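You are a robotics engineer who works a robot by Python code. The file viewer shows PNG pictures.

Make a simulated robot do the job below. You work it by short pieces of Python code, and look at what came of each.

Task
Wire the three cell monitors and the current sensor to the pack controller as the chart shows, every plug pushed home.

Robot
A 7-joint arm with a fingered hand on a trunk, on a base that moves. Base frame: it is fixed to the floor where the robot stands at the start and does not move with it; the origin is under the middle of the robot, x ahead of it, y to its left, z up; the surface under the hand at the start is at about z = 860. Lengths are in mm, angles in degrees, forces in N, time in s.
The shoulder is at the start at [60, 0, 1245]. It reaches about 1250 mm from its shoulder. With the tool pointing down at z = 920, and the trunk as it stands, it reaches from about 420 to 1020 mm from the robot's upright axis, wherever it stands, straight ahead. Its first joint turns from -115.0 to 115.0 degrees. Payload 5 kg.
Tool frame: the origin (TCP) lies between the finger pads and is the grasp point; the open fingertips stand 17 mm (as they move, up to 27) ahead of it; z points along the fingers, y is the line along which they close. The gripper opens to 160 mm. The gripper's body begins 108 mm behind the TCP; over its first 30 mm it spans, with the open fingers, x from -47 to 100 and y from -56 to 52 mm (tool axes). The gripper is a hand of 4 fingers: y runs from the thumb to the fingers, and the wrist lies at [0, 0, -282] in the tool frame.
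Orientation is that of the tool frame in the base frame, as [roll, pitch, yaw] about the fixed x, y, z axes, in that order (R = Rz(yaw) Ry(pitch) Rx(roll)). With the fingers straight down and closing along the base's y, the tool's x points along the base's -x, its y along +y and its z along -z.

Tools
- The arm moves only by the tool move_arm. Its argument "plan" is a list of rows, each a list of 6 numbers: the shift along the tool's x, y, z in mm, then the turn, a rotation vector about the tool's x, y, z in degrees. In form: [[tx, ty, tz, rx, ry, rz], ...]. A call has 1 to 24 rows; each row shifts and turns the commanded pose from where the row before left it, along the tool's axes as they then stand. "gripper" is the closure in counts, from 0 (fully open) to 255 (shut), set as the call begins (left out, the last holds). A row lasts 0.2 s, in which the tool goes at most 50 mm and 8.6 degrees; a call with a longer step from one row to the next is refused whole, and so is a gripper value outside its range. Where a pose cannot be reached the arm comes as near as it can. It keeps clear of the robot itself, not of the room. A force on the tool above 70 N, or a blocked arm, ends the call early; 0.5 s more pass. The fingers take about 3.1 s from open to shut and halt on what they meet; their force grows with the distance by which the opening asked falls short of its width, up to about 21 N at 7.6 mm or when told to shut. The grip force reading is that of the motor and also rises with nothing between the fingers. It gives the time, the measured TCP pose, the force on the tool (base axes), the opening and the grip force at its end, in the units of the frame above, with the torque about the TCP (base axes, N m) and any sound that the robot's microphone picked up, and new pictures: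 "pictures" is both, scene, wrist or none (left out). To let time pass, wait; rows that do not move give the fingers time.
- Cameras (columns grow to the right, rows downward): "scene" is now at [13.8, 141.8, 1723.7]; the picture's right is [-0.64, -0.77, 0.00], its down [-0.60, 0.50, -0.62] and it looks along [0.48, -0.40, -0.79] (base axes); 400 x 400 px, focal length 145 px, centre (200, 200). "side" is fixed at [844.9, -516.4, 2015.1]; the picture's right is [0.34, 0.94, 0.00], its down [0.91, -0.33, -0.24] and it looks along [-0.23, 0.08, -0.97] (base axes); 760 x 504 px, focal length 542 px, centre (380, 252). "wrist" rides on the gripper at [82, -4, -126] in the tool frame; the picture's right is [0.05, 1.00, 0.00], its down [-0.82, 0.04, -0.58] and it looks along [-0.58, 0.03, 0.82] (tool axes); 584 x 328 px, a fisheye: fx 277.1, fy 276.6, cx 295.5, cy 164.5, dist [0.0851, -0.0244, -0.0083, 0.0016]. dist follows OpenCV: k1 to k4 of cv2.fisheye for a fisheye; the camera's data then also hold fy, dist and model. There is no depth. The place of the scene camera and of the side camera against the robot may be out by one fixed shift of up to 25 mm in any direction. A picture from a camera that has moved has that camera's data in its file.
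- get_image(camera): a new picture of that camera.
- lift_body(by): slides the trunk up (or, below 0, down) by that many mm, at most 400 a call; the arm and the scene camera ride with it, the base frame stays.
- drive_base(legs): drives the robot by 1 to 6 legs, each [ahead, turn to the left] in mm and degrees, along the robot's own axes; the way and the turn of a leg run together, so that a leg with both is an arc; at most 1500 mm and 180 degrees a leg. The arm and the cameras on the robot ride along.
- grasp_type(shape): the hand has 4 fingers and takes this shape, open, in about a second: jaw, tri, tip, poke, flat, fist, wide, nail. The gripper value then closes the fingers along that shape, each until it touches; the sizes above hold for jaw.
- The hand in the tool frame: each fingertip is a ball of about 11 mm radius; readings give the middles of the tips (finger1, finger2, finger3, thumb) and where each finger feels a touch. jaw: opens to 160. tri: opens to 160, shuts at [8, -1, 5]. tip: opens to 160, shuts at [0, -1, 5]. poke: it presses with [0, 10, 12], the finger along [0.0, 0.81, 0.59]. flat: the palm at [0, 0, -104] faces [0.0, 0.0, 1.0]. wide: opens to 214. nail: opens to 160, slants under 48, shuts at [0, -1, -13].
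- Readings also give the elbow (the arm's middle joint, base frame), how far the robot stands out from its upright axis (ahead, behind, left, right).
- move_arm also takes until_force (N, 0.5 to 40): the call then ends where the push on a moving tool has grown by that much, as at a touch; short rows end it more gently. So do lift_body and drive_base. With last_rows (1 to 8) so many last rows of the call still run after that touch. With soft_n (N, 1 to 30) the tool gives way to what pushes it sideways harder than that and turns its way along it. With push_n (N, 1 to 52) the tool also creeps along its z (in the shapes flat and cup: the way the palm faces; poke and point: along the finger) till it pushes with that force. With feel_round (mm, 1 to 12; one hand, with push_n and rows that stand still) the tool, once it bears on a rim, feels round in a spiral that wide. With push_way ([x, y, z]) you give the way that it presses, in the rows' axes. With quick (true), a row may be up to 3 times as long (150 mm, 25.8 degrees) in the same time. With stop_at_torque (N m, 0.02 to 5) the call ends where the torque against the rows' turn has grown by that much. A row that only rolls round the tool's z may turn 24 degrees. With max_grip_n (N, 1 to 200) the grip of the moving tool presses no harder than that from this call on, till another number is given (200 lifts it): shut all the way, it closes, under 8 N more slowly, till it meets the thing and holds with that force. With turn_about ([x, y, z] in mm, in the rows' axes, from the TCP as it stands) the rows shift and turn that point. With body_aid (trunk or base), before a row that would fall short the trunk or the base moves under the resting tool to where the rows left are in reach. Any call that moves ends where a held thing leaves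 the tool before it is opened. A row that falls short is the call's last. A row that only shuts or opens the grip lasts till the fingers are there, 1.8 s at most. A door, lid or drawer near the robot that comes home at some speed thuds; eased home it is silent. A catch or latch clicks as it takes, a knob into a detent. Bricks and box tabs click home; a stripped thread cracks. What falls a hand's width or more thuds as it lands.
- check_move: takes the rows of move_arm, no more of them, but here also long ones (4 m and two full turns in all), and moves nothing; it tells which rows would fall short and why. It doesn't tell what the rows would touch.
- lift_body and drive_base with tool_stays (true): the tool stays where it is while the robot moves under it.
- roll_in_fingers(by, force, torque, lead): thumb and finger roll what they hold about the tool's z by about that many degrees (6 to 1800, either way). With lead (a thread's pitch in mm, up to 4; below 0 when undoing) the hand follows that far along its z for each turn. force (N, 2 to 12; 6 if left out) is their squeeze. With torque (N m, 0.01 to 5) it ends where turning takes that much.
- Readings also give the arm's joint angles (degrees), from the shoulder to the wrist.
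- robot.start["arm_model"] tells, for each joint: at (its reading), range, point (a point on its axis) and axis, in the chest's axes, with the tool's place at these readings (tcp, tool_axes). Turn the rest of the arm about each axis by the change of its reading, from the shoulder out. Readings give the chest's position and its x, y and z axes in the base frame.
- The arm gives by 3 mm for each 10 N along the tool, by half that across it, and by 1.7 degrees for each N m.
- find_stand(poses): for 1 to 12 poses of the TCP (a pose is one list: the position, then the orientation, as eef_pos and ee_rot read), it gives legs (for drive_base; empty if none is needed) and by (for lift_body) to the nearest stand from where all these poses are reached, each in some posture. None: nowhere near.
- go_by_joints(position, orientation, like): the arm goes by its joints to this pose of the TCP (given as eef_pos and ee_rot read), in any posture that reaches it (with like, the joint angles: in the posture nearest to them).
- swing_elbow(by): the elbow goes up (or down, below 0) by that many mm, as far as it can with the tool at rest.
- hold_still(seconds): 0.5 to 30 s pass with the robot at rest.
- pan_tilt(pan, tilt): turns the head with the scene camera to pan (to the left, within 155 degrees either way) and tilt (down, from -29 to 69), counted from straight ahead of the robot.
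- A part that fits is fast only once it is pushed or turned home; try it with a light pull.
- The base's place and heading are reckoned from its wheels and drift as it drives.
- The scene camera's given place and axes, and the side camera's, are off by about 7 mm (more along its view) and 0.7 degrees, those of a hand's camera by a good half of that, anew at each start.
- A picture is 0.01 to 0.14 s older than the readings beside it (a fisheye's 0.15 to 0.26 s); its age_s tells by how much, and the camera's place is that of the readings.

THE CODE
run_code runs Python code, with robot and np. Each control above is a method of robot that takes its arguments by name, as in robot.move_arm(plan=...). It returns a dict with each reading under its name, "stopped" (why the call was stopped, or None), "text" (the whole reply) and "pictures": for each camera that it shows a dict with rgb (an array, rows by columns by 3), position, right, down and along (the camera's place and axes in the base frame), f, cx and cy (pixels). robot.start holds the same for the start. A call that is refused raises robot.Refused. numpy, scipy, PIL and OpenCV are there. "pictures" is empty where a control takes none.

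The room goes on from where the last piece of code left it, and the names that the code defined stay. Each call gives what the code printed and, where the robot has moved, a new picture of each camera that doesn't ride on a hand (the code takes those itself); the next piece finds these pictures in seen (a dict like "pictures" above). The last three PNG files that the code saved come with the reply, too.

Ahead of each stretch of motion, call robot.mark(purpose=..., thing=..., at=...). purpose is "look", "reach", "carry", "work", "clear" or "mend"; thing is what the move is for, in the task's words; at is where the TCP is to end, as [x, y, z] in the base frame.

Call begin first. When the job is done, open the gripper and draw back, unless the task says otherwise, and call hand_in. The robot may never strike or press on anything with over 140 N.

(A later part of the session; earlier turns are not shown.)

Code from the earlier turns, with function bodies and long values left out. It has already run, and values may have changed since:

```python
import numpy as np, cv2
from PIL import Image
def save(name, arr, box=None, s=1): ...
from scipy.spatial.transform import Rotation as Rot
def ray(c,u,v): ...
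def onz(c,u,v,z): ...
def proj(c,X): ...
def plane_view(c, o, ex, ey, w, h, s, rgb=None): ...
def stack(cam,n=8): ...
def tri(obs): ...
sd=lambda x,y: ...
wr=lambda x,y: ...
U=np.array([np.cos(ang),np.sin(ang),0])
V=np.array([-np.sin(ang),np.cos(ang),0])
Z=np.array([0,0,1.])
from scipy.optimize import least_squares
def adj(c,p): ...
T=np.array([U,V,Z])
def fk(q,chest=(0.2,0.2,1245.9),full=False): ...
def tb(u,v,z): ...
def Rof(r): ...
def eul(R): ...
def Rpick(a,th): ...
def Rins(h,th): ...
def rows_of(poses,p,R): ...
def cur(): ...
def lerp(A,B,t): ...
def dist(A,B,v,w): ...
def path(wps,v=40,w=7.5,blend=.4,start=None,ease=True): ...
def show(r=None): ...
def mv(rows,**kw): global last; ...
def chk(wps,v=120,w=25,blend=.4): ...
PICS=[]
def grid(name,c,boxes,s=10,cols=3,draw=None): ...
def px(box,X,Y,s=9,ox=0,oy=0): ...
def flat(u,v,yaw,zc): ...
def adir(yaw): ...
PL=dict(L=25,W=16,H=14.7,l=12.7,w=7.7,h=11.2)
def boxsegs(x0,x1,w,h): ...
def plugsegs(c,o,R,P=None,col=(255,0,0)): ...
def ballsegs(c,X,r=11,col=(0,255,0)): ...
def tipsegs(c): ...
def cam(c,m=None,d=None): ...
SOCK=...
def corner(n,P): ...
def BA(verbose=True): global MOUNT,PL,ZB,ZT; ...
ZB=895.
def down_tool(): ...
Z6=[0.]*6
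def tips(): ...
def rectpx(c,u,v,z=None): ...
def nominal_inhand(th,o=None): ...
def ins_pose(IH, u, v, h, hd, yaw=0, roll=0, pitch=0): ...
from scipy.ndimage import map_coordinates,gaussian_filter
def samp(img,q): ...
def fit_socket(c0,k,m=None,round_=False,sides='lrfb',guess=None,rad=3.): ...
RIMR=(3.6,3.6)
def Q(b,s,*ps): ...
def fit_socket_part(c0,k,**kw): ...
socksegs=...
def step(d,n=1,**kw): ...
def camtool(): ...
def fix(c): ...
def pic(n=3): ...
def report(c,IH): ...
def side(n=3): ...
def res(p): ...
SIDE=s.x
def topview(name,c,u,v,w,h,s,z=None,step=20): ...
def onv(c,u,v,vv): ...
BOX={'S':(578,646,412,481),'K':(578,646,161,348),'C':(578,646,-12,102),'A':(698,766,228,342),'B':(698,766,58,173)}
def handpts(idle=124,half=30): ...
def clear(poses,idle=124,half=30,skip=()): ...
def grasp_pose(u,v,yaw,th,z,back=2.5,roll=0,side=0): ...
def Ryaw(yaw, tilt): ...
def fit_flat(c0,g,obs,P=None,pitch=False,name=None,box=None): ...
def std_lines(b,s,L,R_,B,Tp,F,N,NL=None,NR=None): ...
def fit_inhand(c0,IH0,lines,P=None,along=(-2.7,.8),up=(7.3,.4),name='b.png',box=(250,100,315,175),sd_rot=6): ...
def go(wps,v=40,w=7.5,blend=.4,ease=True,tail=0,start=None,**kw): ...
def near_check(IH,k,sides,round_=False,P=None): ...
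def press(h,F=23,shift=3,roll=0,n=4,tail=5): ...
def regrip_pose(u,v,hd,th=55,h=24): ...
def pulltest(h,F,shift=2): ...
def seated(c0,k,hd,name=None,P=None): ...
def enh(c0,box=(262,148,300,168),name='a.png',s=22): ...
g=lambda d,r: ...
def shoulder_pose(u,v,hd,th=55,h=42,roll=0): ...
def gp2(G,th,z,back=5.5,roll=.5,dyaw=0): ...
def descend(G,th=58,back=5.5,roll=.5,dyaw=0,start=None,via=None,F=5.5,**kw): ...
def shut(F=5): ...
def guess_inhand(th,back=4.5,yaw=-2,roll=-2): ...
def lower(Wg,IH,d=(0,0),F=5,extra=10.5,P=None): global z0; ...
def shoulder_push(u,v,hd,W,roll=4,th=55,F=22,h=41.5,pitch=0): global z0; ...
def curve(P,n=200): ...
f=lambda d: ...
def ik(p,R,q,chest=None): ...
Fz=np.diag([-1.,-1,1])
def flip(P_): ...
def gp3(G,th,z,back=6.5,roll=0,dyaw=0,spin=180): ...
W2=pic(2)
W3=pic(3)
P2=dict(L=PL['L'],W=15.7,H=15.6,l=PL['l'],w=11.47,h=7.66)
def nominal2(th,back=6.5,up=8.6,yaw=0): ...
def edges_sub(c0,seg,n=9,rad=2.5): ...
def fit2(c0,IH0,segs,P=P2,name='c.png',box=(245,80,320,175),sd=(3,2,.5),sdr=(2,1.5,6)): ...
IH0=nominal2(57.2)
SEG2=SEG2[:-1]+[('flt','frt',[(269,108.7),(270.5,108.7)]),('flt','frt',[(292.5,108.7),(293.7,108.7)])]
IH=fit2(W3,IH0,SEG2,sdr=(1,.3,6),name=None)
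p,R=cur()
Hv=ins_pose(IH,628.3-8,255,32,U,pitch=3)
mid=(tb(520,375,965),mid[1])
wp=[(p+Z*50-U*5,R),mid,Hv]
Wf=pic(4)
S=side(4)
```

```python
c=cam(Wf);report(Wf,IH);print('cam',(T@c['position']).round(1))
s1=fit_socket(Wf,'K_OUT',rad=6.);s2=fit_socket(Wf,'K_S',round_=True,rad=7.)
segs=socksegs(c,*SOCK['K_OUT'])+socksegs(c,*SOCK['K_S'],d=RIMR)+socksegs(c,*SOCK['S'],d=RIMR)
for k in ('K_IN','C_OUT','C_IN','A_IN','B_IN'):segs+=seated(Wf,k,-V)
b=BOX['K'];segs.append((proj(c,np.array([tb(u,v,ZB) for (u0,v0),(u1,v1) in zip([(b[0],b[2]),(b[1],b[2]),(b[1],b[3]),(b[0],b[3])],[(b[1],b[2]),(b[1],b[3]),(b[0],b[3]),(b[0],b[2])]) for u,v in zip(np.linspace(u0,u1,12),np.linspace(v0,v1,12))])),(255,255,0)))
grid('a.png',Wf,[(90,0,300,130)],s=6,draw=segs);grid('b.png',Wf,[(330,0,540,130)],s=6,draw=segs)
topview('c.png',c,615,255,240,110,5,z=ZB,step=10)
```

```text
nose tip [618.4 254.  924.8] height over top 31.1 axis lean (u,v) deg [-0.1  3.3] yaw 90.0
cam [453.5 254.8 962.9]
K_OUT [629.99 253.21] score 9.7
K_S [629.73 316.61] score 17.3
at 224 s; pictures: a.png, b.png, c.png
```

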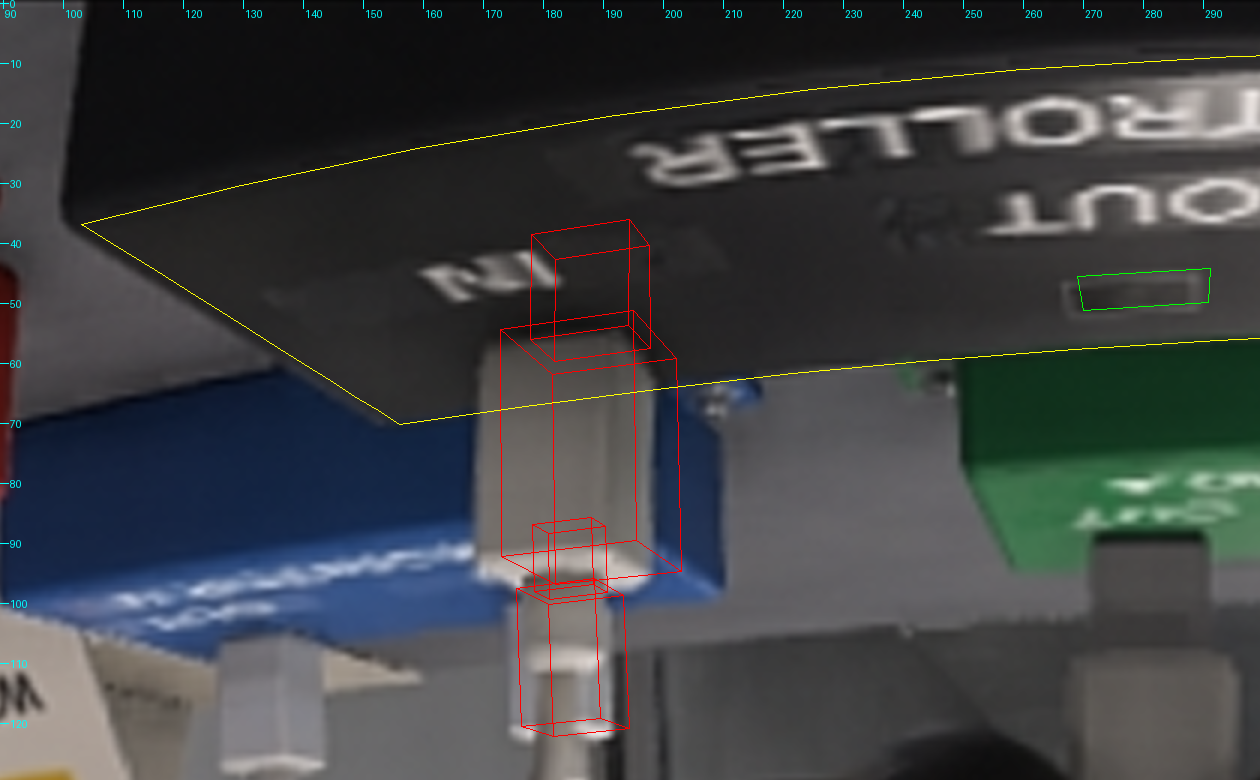

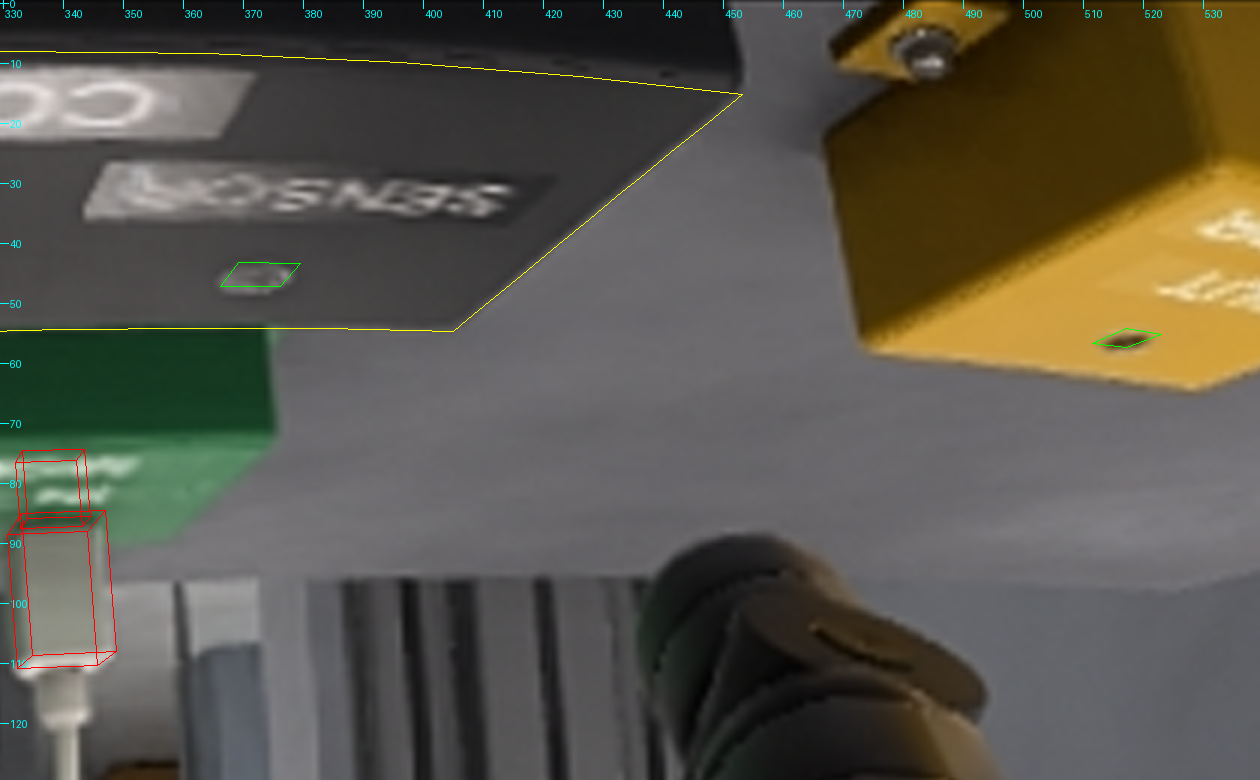

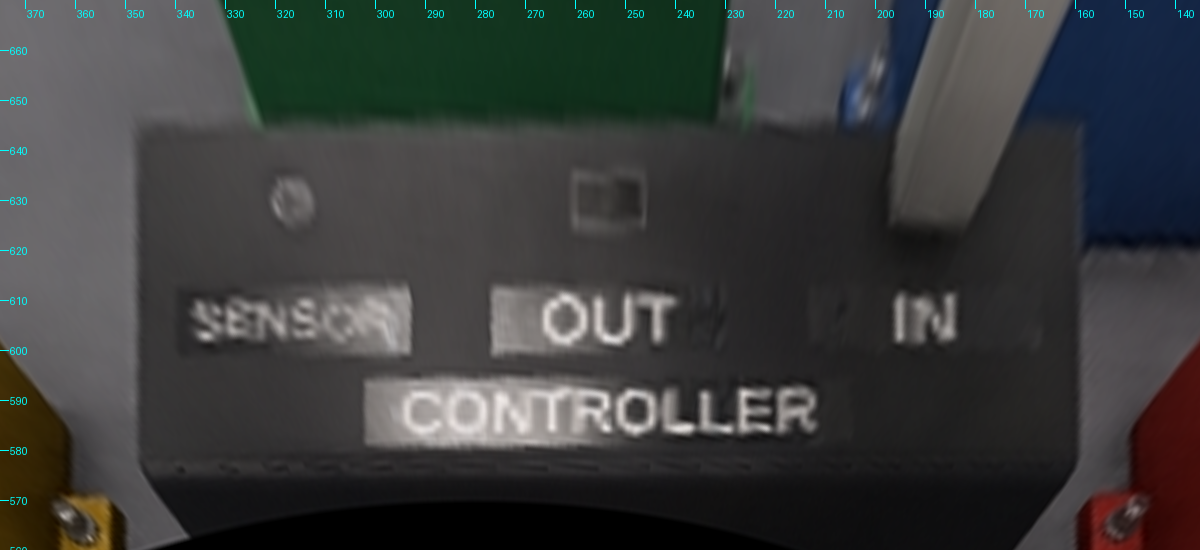

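```python
S0=adj(robot.start['pictures']['side'],SIDE)
def blob(c,u,v,r=9,s=5,z=ZB):
    im=plane_view(c,tb(u,v,z),-V,-U,2*r+8,2*r+8,s).astype(float);n=im.shape[0];yy,xx=np.mgrid[:n,:n];cx=(n-1)/2
    rr=np.hypot(xx-cx,yy-cx)/s;bg=np.median(im[(rr>r)&(rr<r+3)],0);d=np.linalg.norm(im-bg,axis=2)*(rr<r);d=np.maximum(d-.25*d.max(),0)
    return round(u-((d*yy).sum()/d.sum()-cx)/s,2),round(v-((d*xx).sum()/d.sum()-cx)/s,2)
for k in SOCK:print(k,np.round(SOCK[k],1),blob(S0,*SOCK[k],r=11))
topview('a.png',S0,680,230,520,220,2.5,z=ZB,step=20)
for i,c0 in enumerate(PICS):
    p,R=c0['tcp'];q=T@p
    if abs(q[1]-280)<130 and q[0]>600 and q[2]>925 and R[:,2]@V<-.5:
        c=cam(c0);print(i,q.round(),proj(c,np.array([tb(*SOCK[k],ZB) for k in('K_IN','K_OUT','K_S')])).round().tolist())
```

```text
K_IN [628.4 192.9] (np.float64(628.62), np.float64(192.95))
K_OUT [628.3 254.8] (np.float64(628.28), np.float64(254.9))
K_S [628.3 316.7] (np.float64(627.91), np.float64(317.06))
A_IN [748.4 315.4] (np.float64(747.58), np.float64(315.67))
A_OUT [748.5 255.3] (np.float64(747.82), np.float64(255.28))
B_IN [748.7 145.6] (np.float64(748.18), np.float64(145.48))
B_OUT [748.8  85.5] (np.float64(748.25), np.float64(85.33))
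S [627.7 446.2] (np.float64(627.39), np.float64(445.03))
C_OUT [628.6  75.1] (np.float64(629.08), np.float64(75.36))
C_IN [628.8  15. ] (np.float64(629.0), np.float64(14.82))
29 [746. 153. 951.] [[436.0, 234.0], [440.0, 315.0], [436.0, 393.0]]
30 [748. 158. 930.] [[451.0, 217.0], [461.0, 305.0], [463.0, 389.0]]
31 [747. 158. 928.] [[451.0, 217.0], [462.0, 305.0], [463.0, 390.0]]
36 [746. 219. 982.] [[405.0, 166.0], [411.0, 232.0], [413.0, 302.0]]
39 [749. 261. 952.] [[405.0, 115.0], [416.0, 178.0], [425.0, 251.0]]
40 [749. 266. 929.] [[413.0, 101.0], [427.0, 166.0], [438.0, 243.0]]
42 [748. 261. 939.] [[418.0, 108.0], [429.0, 174.0], [436.0, 253.0]]
43 [749. 259. 929.] [[426.0, 103.0], [438.0, 172.0], [447.0, 254.0]]
44 [748. 326. 978.] [[391.0, 75.0], [399.0, 125.0], [406.0, 184.0]]
52 [615. 160. 958.] [[265.0, 227.0], [265.0, 314.0], [267.0, 398.0]]
55 [627. 198. 951.] [[279.0, 174.0], [279.0, 259.0], [279.0, 349.0]]
56 [626. 204. 929.] [[279.0, 155.0], [278.0, 247.0], [277.0, 349.0]]
59 [619. 281. 957.] [[276.0, 89.0], [273.0, 152.0], [271.0, 230.0]]
62 [751. 323. 950.] [[392.0, 67.0], [404.0, 117.0], [415.0, 179.0]]
63 [749. 327. 928.] [[400.0, 51.0], [413.0, 102.0], [426.0, 167.0]]
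65 [749. 320. 939.] [[409.0, 58.0], [420.0, 111.0], [431.0, 178.0]]
66 [748. 318. 929.] [[414.0, 52.0], [427.0, 106.0], [439.0, 176.0]]
67 [748. 319. 930.] [[413.0, 53.0], [425.0, 107.0], [437.0, 177.0]]
at 224 s; pictures: a.png
```

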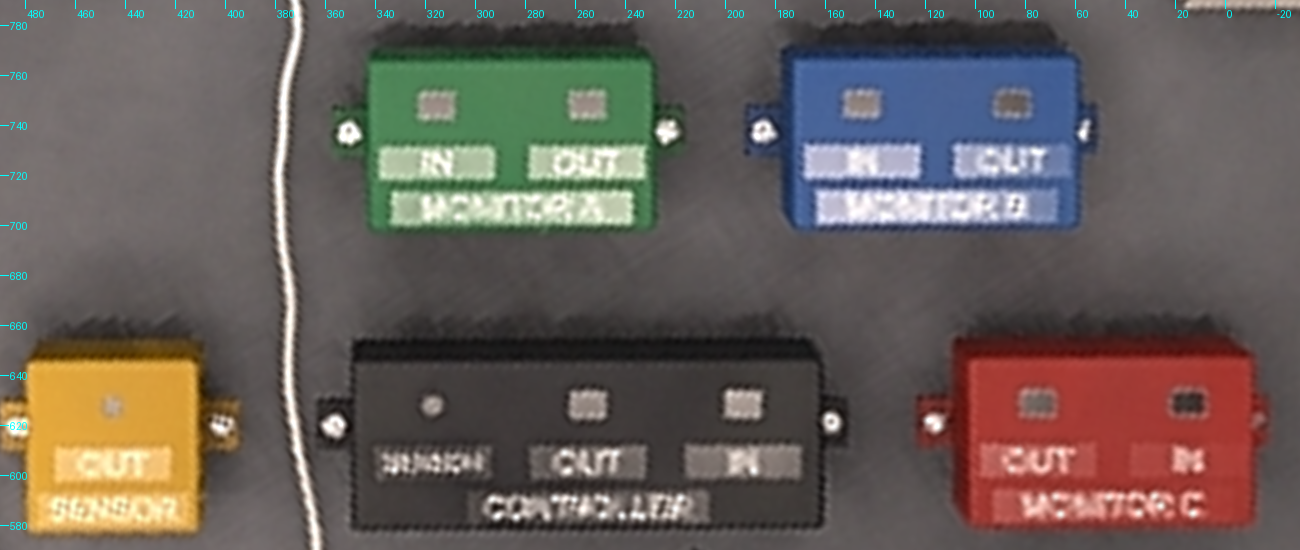

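```python
MS={k:blob(S0,*SOCK[k],r=11) for k in SOCK}
MS={k:((628.3 if v[0]<700 else 748.0),v[1]) for k,v in MS.items()}
c=cam(Wf);segs=[]
for k in ('C_OUT','C_IN','B_IN'):segs+=seated(Wf,k,-V)
grid('a.png',Wf,[(0,70,160,150)],s=8,draw=segs)
grid('b.png',Wf,[(155,45,215,130),(315,60,375,145),(490,30,550,115)],s=7,cols=3)
```

```text
at 224 s; pictures: a.png, b.png
```

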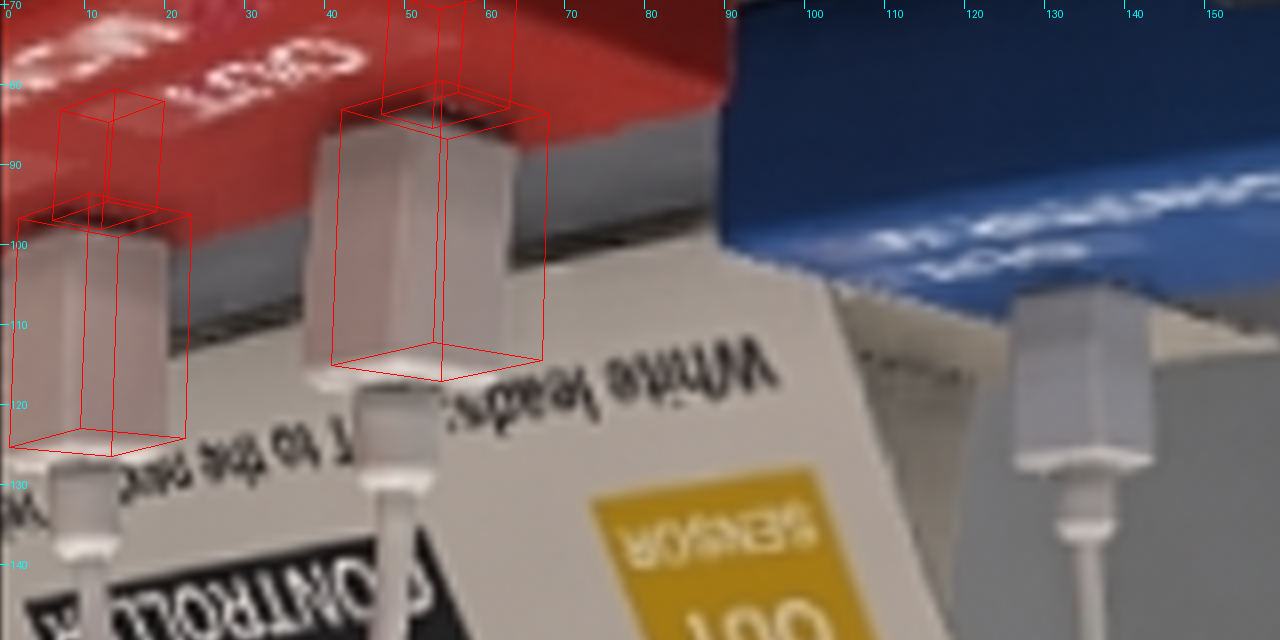

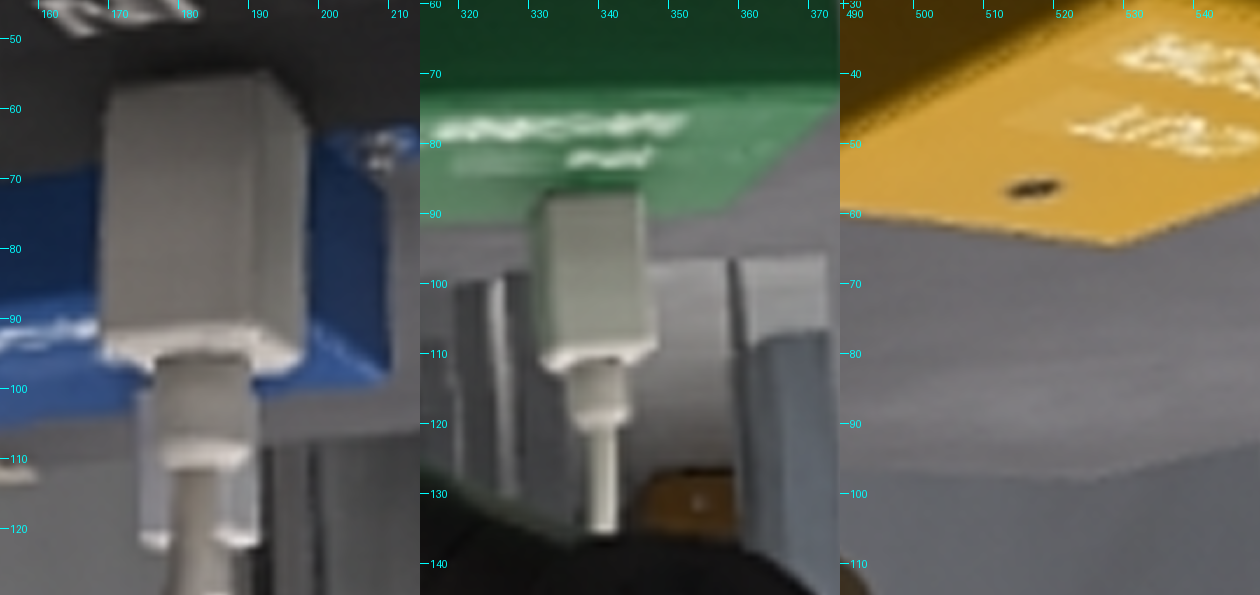

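```python
def pnp(c0,F,verbose=True):
    c=cam(c0);B=np.array([c['right'],c['down'],c['along']]).T
    def mk(x):
        d=dict(c);d['position']=c['position']+x[:3]@T;d['right'],d['down'],d['along']=(Rot.from_rotvec(np.radians(x[3:6]@T)).as_matrix()@B).T;return d
    def res(x):
        d=mk(x);r=[]
        for k,hh,px,sg in F:
            h={'0':0,'s':x[6],'n':x[7]}[hh];r+=list((proj(d,tb(*MS[k],ZB+h)[None])[0]-px)/sg)
        return np.concatenate([r,x[3:6]/.6,[(x[6]-25.8)/.7,(x[7]-35)/2]])
    s=least_squares(res,[0,0,0,0,0,0,25.8,35]);d=mk(s.x);cov=np.linalg.inv(s.jac.T@s.jac)
    if verbose:print('x',s.x.round(2),'sd',np.sqrt(np.diag(cov)).round(2),'\nres',s.fun[:-5].round(1))
    # a true point, as it appears in the frame of the readings
    def app(X): 
        B2=np.array([d['right'],d['down'],d['along']]).T;return c['position']+B@(B2.T@(X-d['position']))
    return d,app
c=cam(Wf)
F=[('K_OUT','0',proj(c,tb(*s1,ZB)[None])[0],.25),('K_S','0',proj(c,tb(*s2,ZB)[None])[0],.3),('S','0',np.array([517.1,56.4]),.5),
('C_IN','n',np.array([10.2,137.6]),.9),('C_OUT','n',np.array([49.0,129.5]),.7),('B_OUT','n',np.array([135.2,135.4]),.5),('K_IN','n',np.array([183.0,109.4]),.7),('A_IN','n',np.array([340.4,118.7]),.5),
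('K_IN','s',np.array([183.3,94.5]),.5),('A_IN','s',np.array([340,110.3]),.4),('B_OUT','s',np.array([135,127.]),.4),('B_IN','s',np.array([182.8,121.5]),.4),('C_OUT','s',np.array([50,116.8]),.6)]
d,app=pnp(Wf,F);print('K_OUT appears at',(T@app(tb(*MS['K_OUT'],ZB))).round(2))
d2,app2=pnp(Wf,[f for f in F if f[0][0]=='K']);print('K only',(T@app2(tb(*MS['K_OUT'],ZB))).round(2))
SEG3=[('rlt','flt',[(267.5,113),(267.5,124)]),('rrt','frt',[(295.5,113),(295.5,128)]),('rlt','rrt',[(271.5,154),(273,154)]),('rlt','rrt',[(291,154),(292.5,154)]),('mlt','nlt',[(271.3,90),(271.3,97)]),('mrt','nrt',[(291,90),(291,97)]),('flt','frt',[(274,108.5),(289,108.5)])]
IHb=fit2(Wf,IH,SEG3,sdr=(1,.3,6),name='c.png',sd=(3,2,3))
```

```text
x [ 2.980e+00  2.310e+00 -2.130e+00  3.000e-02 -1.000e-01 -1.200e-01
  2.494e+01  3.454e+01] sd [0.29 0.35 0.46 0.08 0.14 0.08 0.3  0.35] 
res [-2.1 -0.3  0.5 -0.2  0.8  0.4 -2.6  0.   1.8 -0.8 -0.5  0.   2.4  0.1
  0.4  0.6  1.9  0.8 -0.1 -0.5 -1.   0.   0.1  0.4  0.3 -0.3]
K_OUT appears at [625.2  252.92 895.45]
x [ 4.11 -0.22 -0.81  0.05  0.38  0.67 25.04 34.61] sd [0.77 1.63 1.8  0.26 0.59 0.46 0.42 0.57] 
res [-1.3 -0.9  0.8  0.8  1.4 -0.   0.5  0.5]
K only [624.63 253.06 895.57]
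x [ 0.13 -0.5   2.72  0.5  -0.03  1.68] res px [-0.85  0.48  0.21 -0.61  0.43 -0.05  0.41] [[268.91, 118.5], [295.79, 120.5], [272.25, 153.6], [291.75, 153.67], [270.89, 93.5], [291.31, 93.5], [281.5, 107.78]]
axis [ 0.838 -0.079  0.539] nose tip [23.7 -3.2 27.1]
at 224 s; pictures: c.png
```

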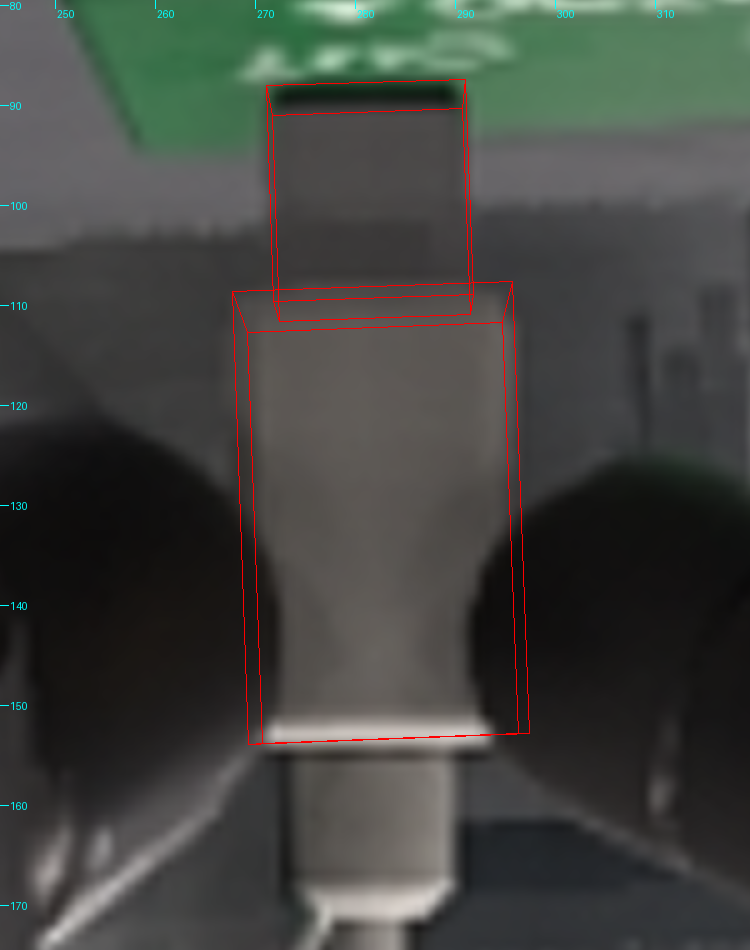

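```python
IH=(IH[0]+np.array([0,-.3,0]),IH[1])
e=ins_pose(IH,625.2,253.0,1.85+4,U,pitch=3)
robot.mark(purpose='carry',thing='plug for controller OUT',at=[float(x) for x in e[0]])
go([e],v=10,w=3,tail=2,start=Wf['tcp']);tips()
Wg=pic(4);report(Wg,IH)
grid('a.png',Wg,[(250,65,315,125)],s=14)
grid('b.png',Wg,[(0,40,584,190)],s=2.2)
S=side(6);topview('c.png',S,622,240,170,90,7,z=ZB,step=10)
```

```text
t 225.8 uvz [612.1 254.1 934.2] rpy [168.8, 56.6, 118.0] F(uvz) [-0.3 -0.2  0.3] M [-0.01  0.02  0.02] w 12.5 gf 9.6 q [-15, 60, -39, 139, 12, -52, -40] stop: None
   > mean force: [-0.27, -0.27, -0.05]
   > touch: [-, [-0.1, 7.3, 5.6], -, [-0.2, -8.6, 3.3]]
   > joints allow a turn about the tool's z of: [340.0, -140.0]
tips tool [[30.2, 93.5, 5.8], [-0.4, 14.9, 6.3], [-30.0, 94.0, 5.2], [0.5, -19.3, 4.1]] heights [56.3, 73.1, 106.9, 69.9]
touch [None, [-0.1, 7.3, 5.6], None, [-0.2, -8.6, 3.3]]
nose tip [624.7 254.3 898.9] height over top 5.3 axis lean (u,v) deg [-0.1  3.3] yaw 89.9
Traceback (most recent call last):
  File "code107", line 7, in <module>
    grid('b.png',Wg,[(0,40,584,190)],s=2.2)
    ~~~~^^^^^^^^^^^^^^^^^^^^^^^^^^^^^^^^^^^
  File "code8", line 8, in grid
    a=cv2.warpAffine(c['rgb'],M,((x1-x0)*s,(y1-y0)*s),flags=cv2.INTER_CUBIC)
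cv2.error: OpenCV(4.12.0) :-1: error: (-5:Bad argument) in function 'warpAffine'
> Overload resolution failed:
>  - Can't parse 'dsize'. Sequence item with index 0 has a wrong type
>  - Can't parse 'dsize'. Sequence item with index 0 has a wrong type
at 226 s; pictures: scene, side, a.png
```

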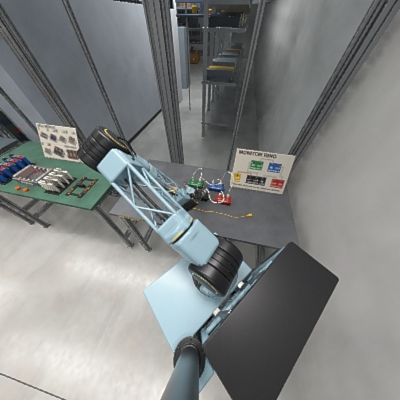

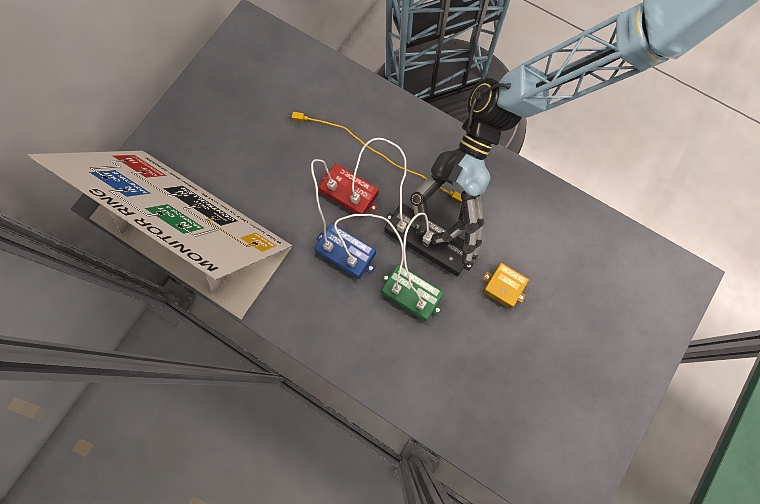

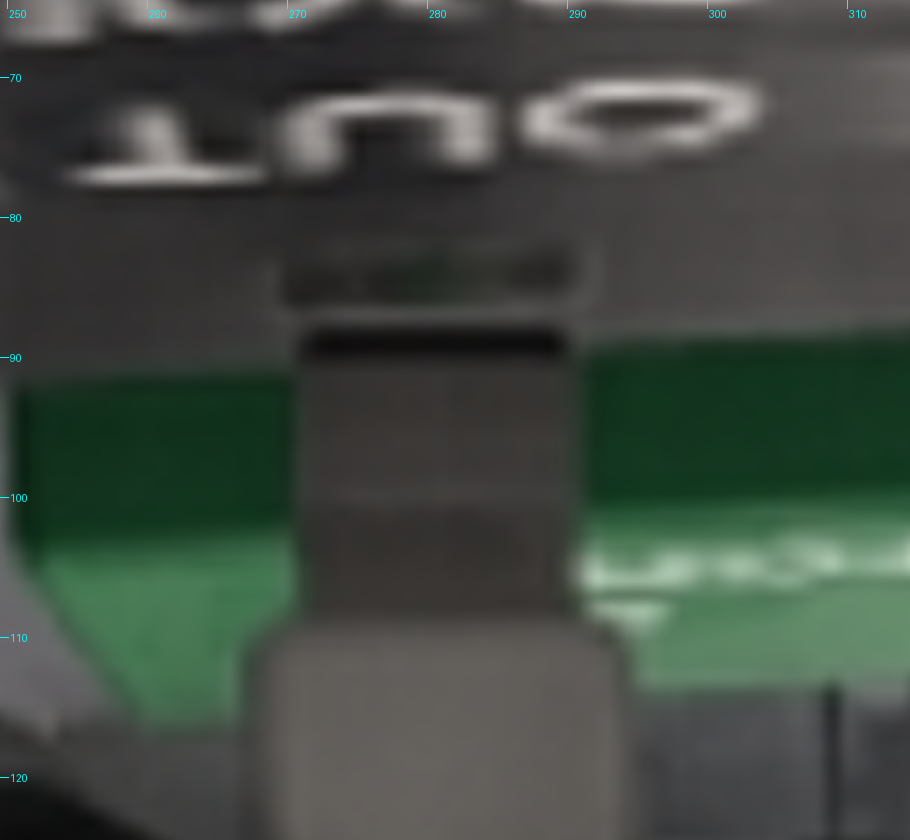

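```python
grid('a.png',Wg,[(0,80,200,190)],s=6)
grid('b.png',Wg,[(315,70,395,150),(495,60,575,140)],s=8,cols=2)
S=side(8);topview('c.png',S,622,225,130,80,9,z=ZB,step=10)
```

```text
at 226 s; pictures: a.png, b.png, c.png
```

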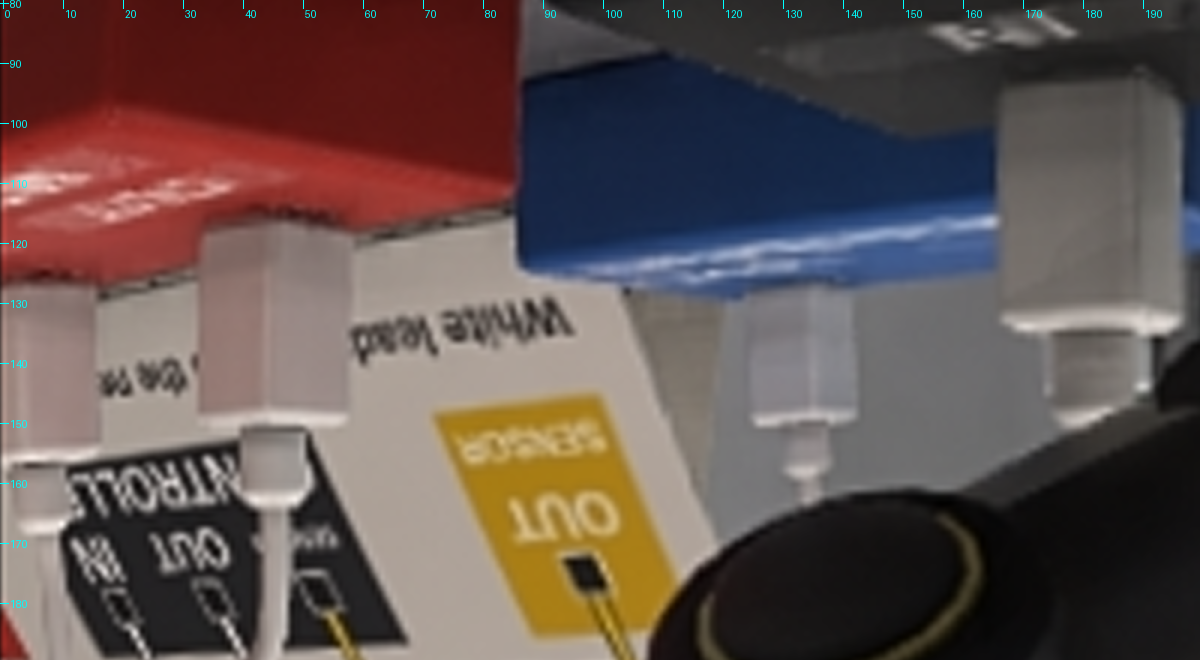

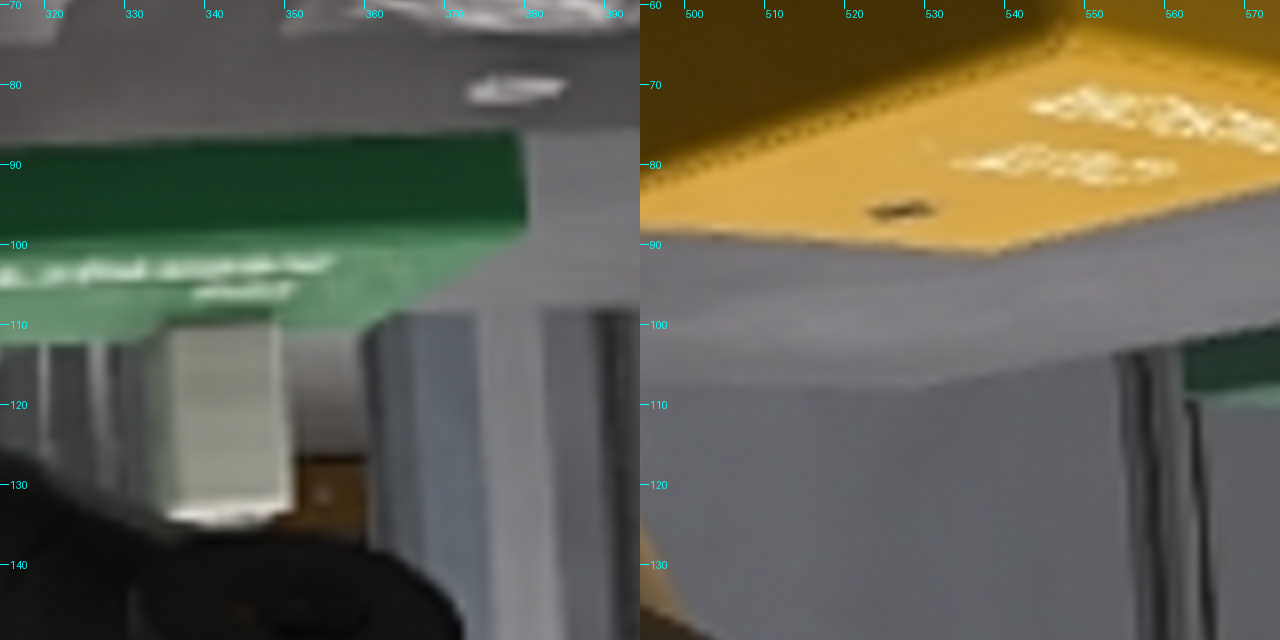

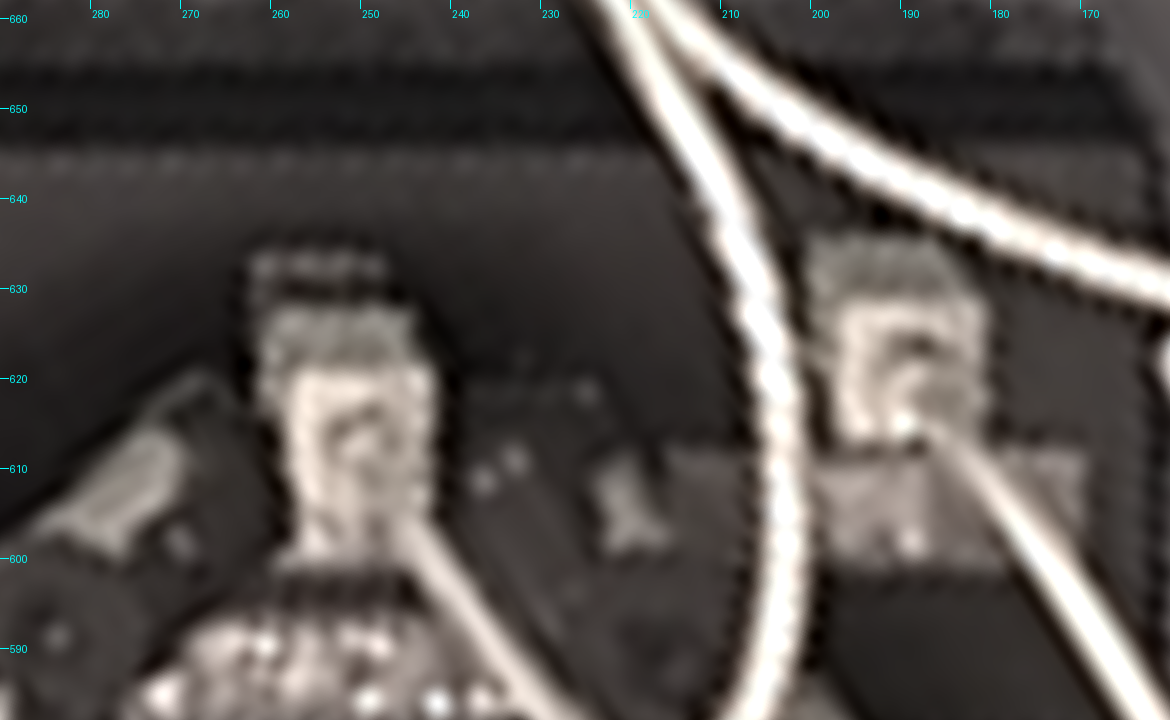

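```python
Sg=gaussian_filter(S['rgb'].astype(float).mean(2),.3)
def prof(vs,us=np.arange(640,605,-.5)):
    out=[]
    for u in us:out.append(np.mean([map_coordinates(Sg,proj(S,tb(u,v,ZB)[None])[:,::-1].T,order=3)[0] for v in vs]))
    return us,np.array(out)
u_,a=prof(np.arange(188,197,.5));_,b=prof(np.arange(249,258,.5))
print(' '.join(f'{x:.1f}:{y:.0f}/{z:.0f}' for x,y,z in zip(u_,a,b)))
print('side cam',(T@S['position']).round())
F2=[('K_OUT','0',np.array([280.1,84.5]),.3),('K_S','0',np.array([379.0,80.7]),.3),('S','0',np.array([527.2,85.7]),.5),
('C_OUT','n',np.array([45.0,162.6]),.7),('B_OUT','n',np.array([133.8,157.8]),.5),('C_IN','n',np.array([7,167.3]),.9),
('K_IN','s',np.array([181.7,133.6]),.5),('A_IN','s',np.array([343,133.8]),.5),('B_OUT','s',np.array([133.4,149.]),.4),('C_OUT','s',np.array([45.2,149.5]),.6)]
d,app=pnp(Wg,F2);print('K_OUT appears at',(T@app(tb(*MS['K_OUT'],ZB))).round(2))
p,R=Wg['tcp'];c=cam(Wg)
a_=-Z;n_=V;segs=plugsegs(d,tb(*MS['K_IN'],ZB+PL['L']/2),np.array([a_,np.cross(n_,a_),n_]).T,PL)+plugsegs(c,p+R@IH[0],R@IH[1],P2)
grid('a.png',Wg,[(155,80,210,175),(255,80,310,175)],s=10,draw=segs,cols=2)
```

```text
640.0:97/55 639.5:73/54 639.0:51/53 638.5:35/51 638.0:25/48 637.5:22/45 637.0:29/40 636.5:45/35 636.0:66/31 635.5:89/30 635.0:108/35 634.5:120/45 634.0:124/60 633.5:123/75 633.0:120/85 632.5:116/88 632.0:111/82 631.5:108/70 631.0:105/55 630.5:105/42 630.0:109/34 629.5:120/33 629.0:138/42 628.5:160/58 628.0:183/80 627.5:202/102 627.0:214/121 626.5:216/133 626.0:209/138 625.5:196/138 625.0:182/135 624.5:170/130 624.0:162/125 623.5:158/121 623.0:158/117 622.5:162/117 622.0:169/122 621.5:177/134 621.0:185/154 620.5:191/176 620.0:194/198 619.5:196/215 619.0:196/224 618.5:196/225 618.0:196/220 617.5:197/211 617.0:200/201 616.5:207/191 616.0:215/181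 615.5:222/174 615.0:223/169 614.5:214/169 614.0:192/173 613.5:163/180 613.0:133/186 612.5:109/190 612.0:96/190 611.5:96/188 611.0:106/186 610.5:121/184 610.0:136/184 609.5:149/185 609.0:157/186 608.5:161/187 608.0:162/188 607.5:162/189 607.0:160/187 606.5:159/184 606.0:157/178 605.5:156/170
side cam [ 930.  337. 2017.]
x [ 2.58  1.87 -1.77 -0.04 -0.16 -0.18 25.41 35.18] sd [0.29 0.36 0.51 0.09 0.16 0.09 0.32 0.52] 
res [-1.7 -0.3  0.6 -0.2  0.6  0.6  2.1 -0.3 -0.1  0.3 -3.1  0.   1.8  0.1
 -0.4 -0.3 -0.6  0.5  0.9 -0.2]
K_OUT appears at [625.61 253.59 894.93]
at 226 s; pictures: a.png
```

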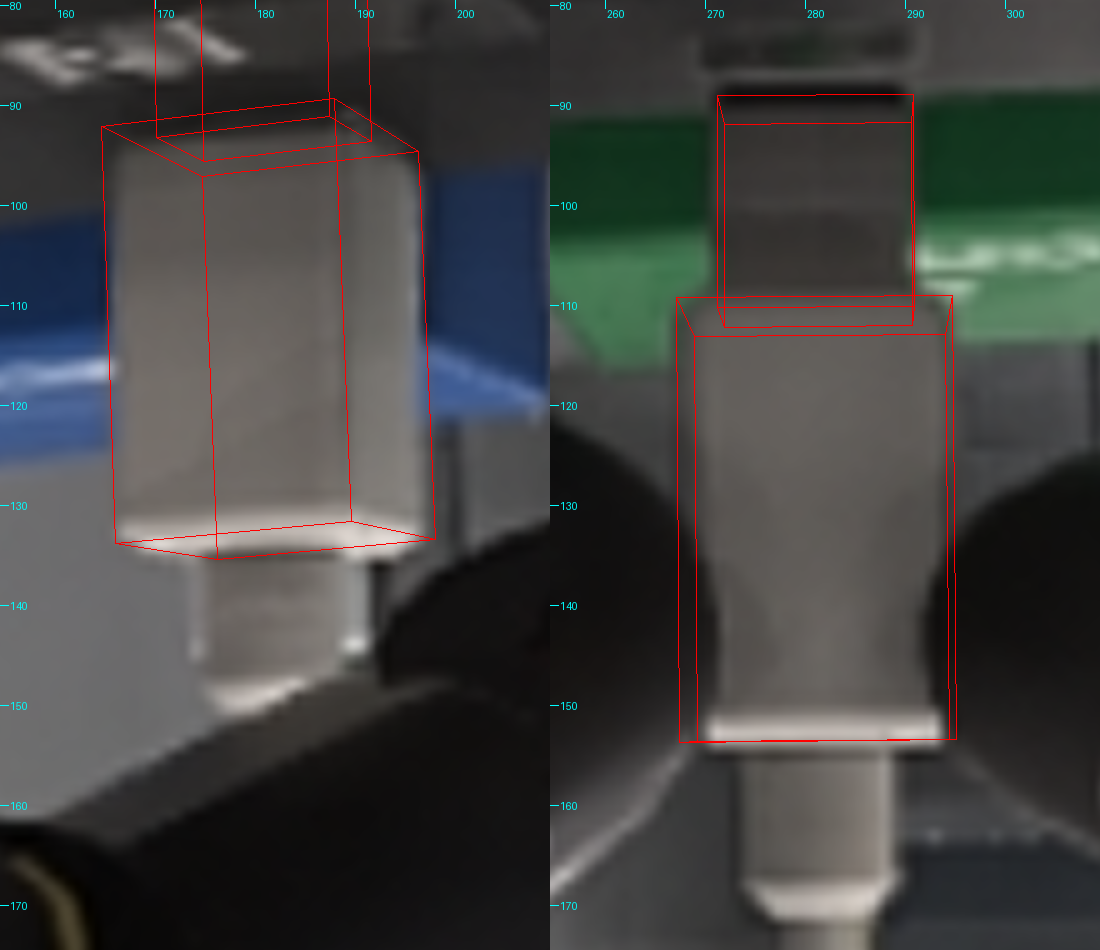

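```python
p,R=Wg['tcp'];z0=p[2]-4.0
R=cur()[1];f=lambda d:[float(x) for x in R.T@d]+[0.,0.,0.]
robot.mark(purpose='work',thing='plug into controller OUT',at=[float(x) for x in p+U*3.1-Z*11])
mv([f(U*2.0-V*.1),f(U*1.1-V*.1-Z*.7)]+[f(-Z*1.3)]*8,until_force=4.5);show();print('depth',round(z0-cur()[0][2],1));tips()
W=pic(3);grid('a.png',W,[(245,65,320,175)],s=9)
S2=side(6);topview('c.png',S2,622,270,220,80,6,z=ZB,step=10)
```

```text
t 228.5 uvz [615.3 253.6 924.7] rpy [168.8, 56.7, 118.0] F(uvz) [0.2 0.6 0.8] M [ 0.04 -0.03  0.03] w 13.1 gf 21.1 q [-15, 61, -39, 138, 13, -53, -39] stop: stopped in row 10: the force on the tool changed by as much as was asked; the commanded pose now lies on the row's line, as far along as the tool got
   > touch: [-, [0.6, 6.8, 4.5], -, [0.2, -8.2, 4.4]]
   > joints allow a turn about the tool's z of: [340.0, -130.0]
   > stopped in row 10: the force on the tool changed by as much as was asked; the commanded pose now lies on the row's line, as far along as the tool got
depth 4.9
tips tool [[30.2, 93.5, 5.8], [-0.6, 13.8, 5.4], [-30.4, 95.1, 5.1], [0.6, -17.8, 3.6]] heights [46.7, 64.2, 97.9, 60.8]
touch [None, [0.6, 6.8, 4.5], None, [0.2, -8.2, 4.4]]
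at 228 s; pictures: scene, side, a.png, c.png
```

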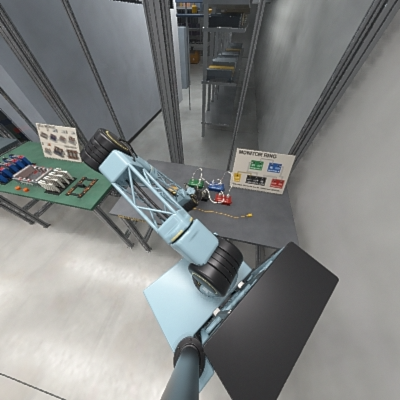

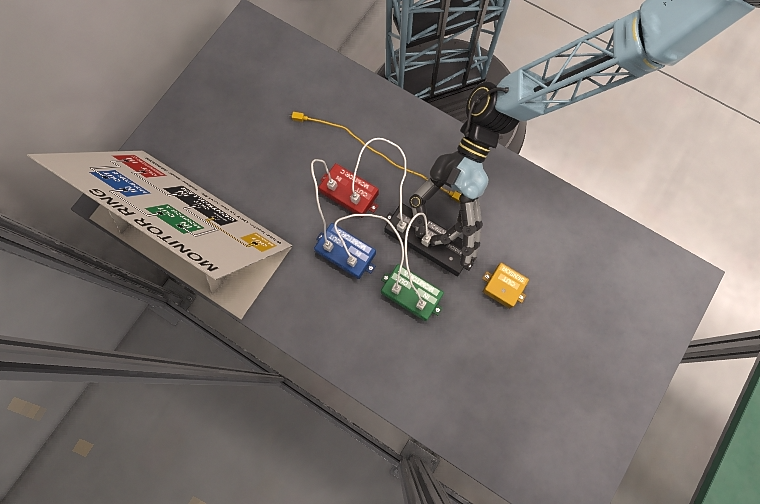

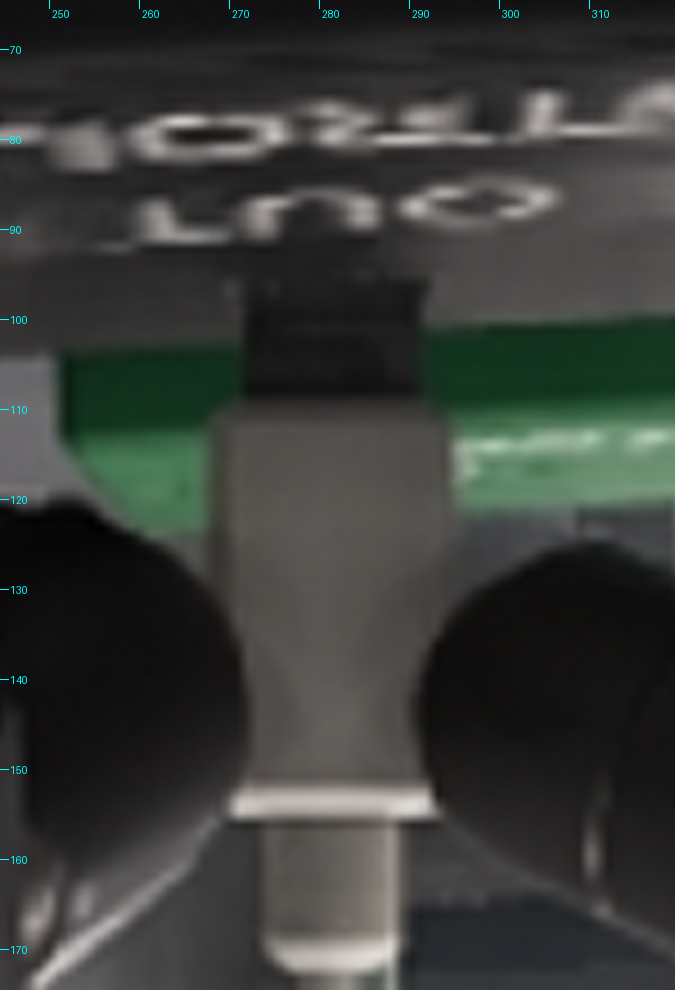

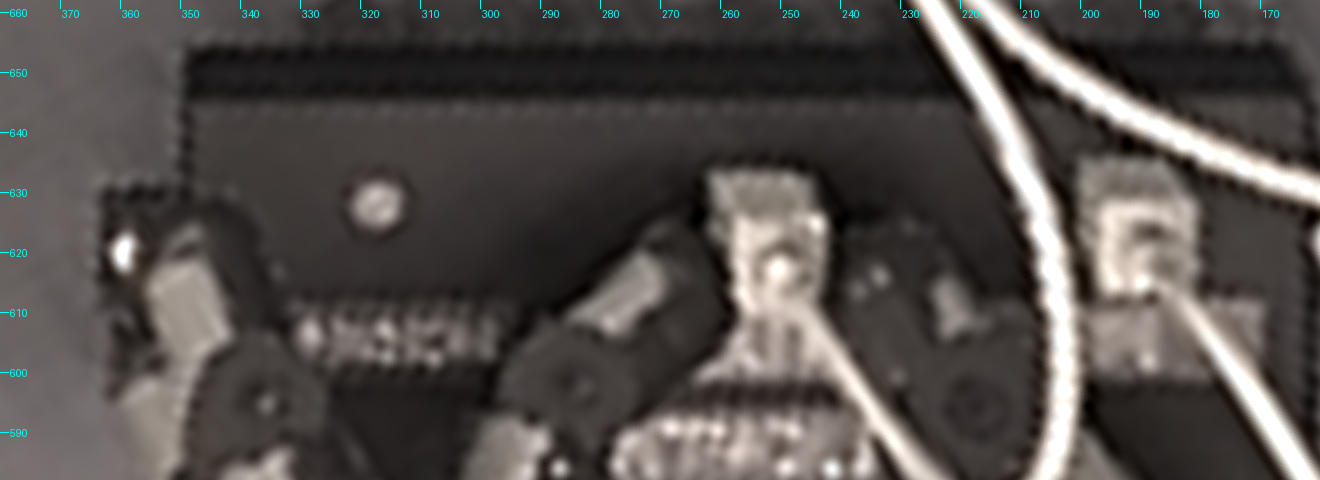

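```python
ZB2=894.9
R2=Rot.from_rotvec(np.radians(U*4.5)).as_matrix()@Rins(U,56)@Fz
e=(tb(625.3,252.3,ZB2+42.8)-R2@np.array([0,-1.3,7.]),R2)
robot.mark(purpose='work',thing='plug into controller OUT',at=[float(x) for x in e[0]-Z*11])
p,R=W['tcp'];print((T@(e[0]-p)).round(1),np.degrees(Rot.from_matrix(R.T@R2).as_rotvec()).round(1))
mv([Z6],gripper=220)
go([(p+Z*12,R),e],v=8,w=3,start=W['tcp'])
Wx=pic(3);grid('a.png',Wx,[(245,85,320,180)],s=9)
S2=side(4);topview('c.png',S2,622,270,220,80,6,z=ZB,step=10);tips()
```

```text
[ 4.2  0.4 16.3] [ 0.9  1.2 -1.4]
t 231.2 uvz [618.4 253.4 941.7] rpy [171.9, 55.9, 120.6] F(uvz) [ 0.3  0.7 -0.6] M [ 0.01  0.06 -0.01] w 23.5 gf 0.1 q [-15, 59, -41, 138, 11, -49, -41] stop: None
   > joints allow a turn about the tool's z of: [340.0, -140.0]
tips tool [[29.3, 121.5, -12.0], [-0.7, 21.3, 5.7], [-30.8, 121.5, -11.8], [0.4, -23.3, 4.2]] heights [74.1, 81.2, 123.8, 77.6]
at 231 s; pictures: scene, side, a.png, c.png
```

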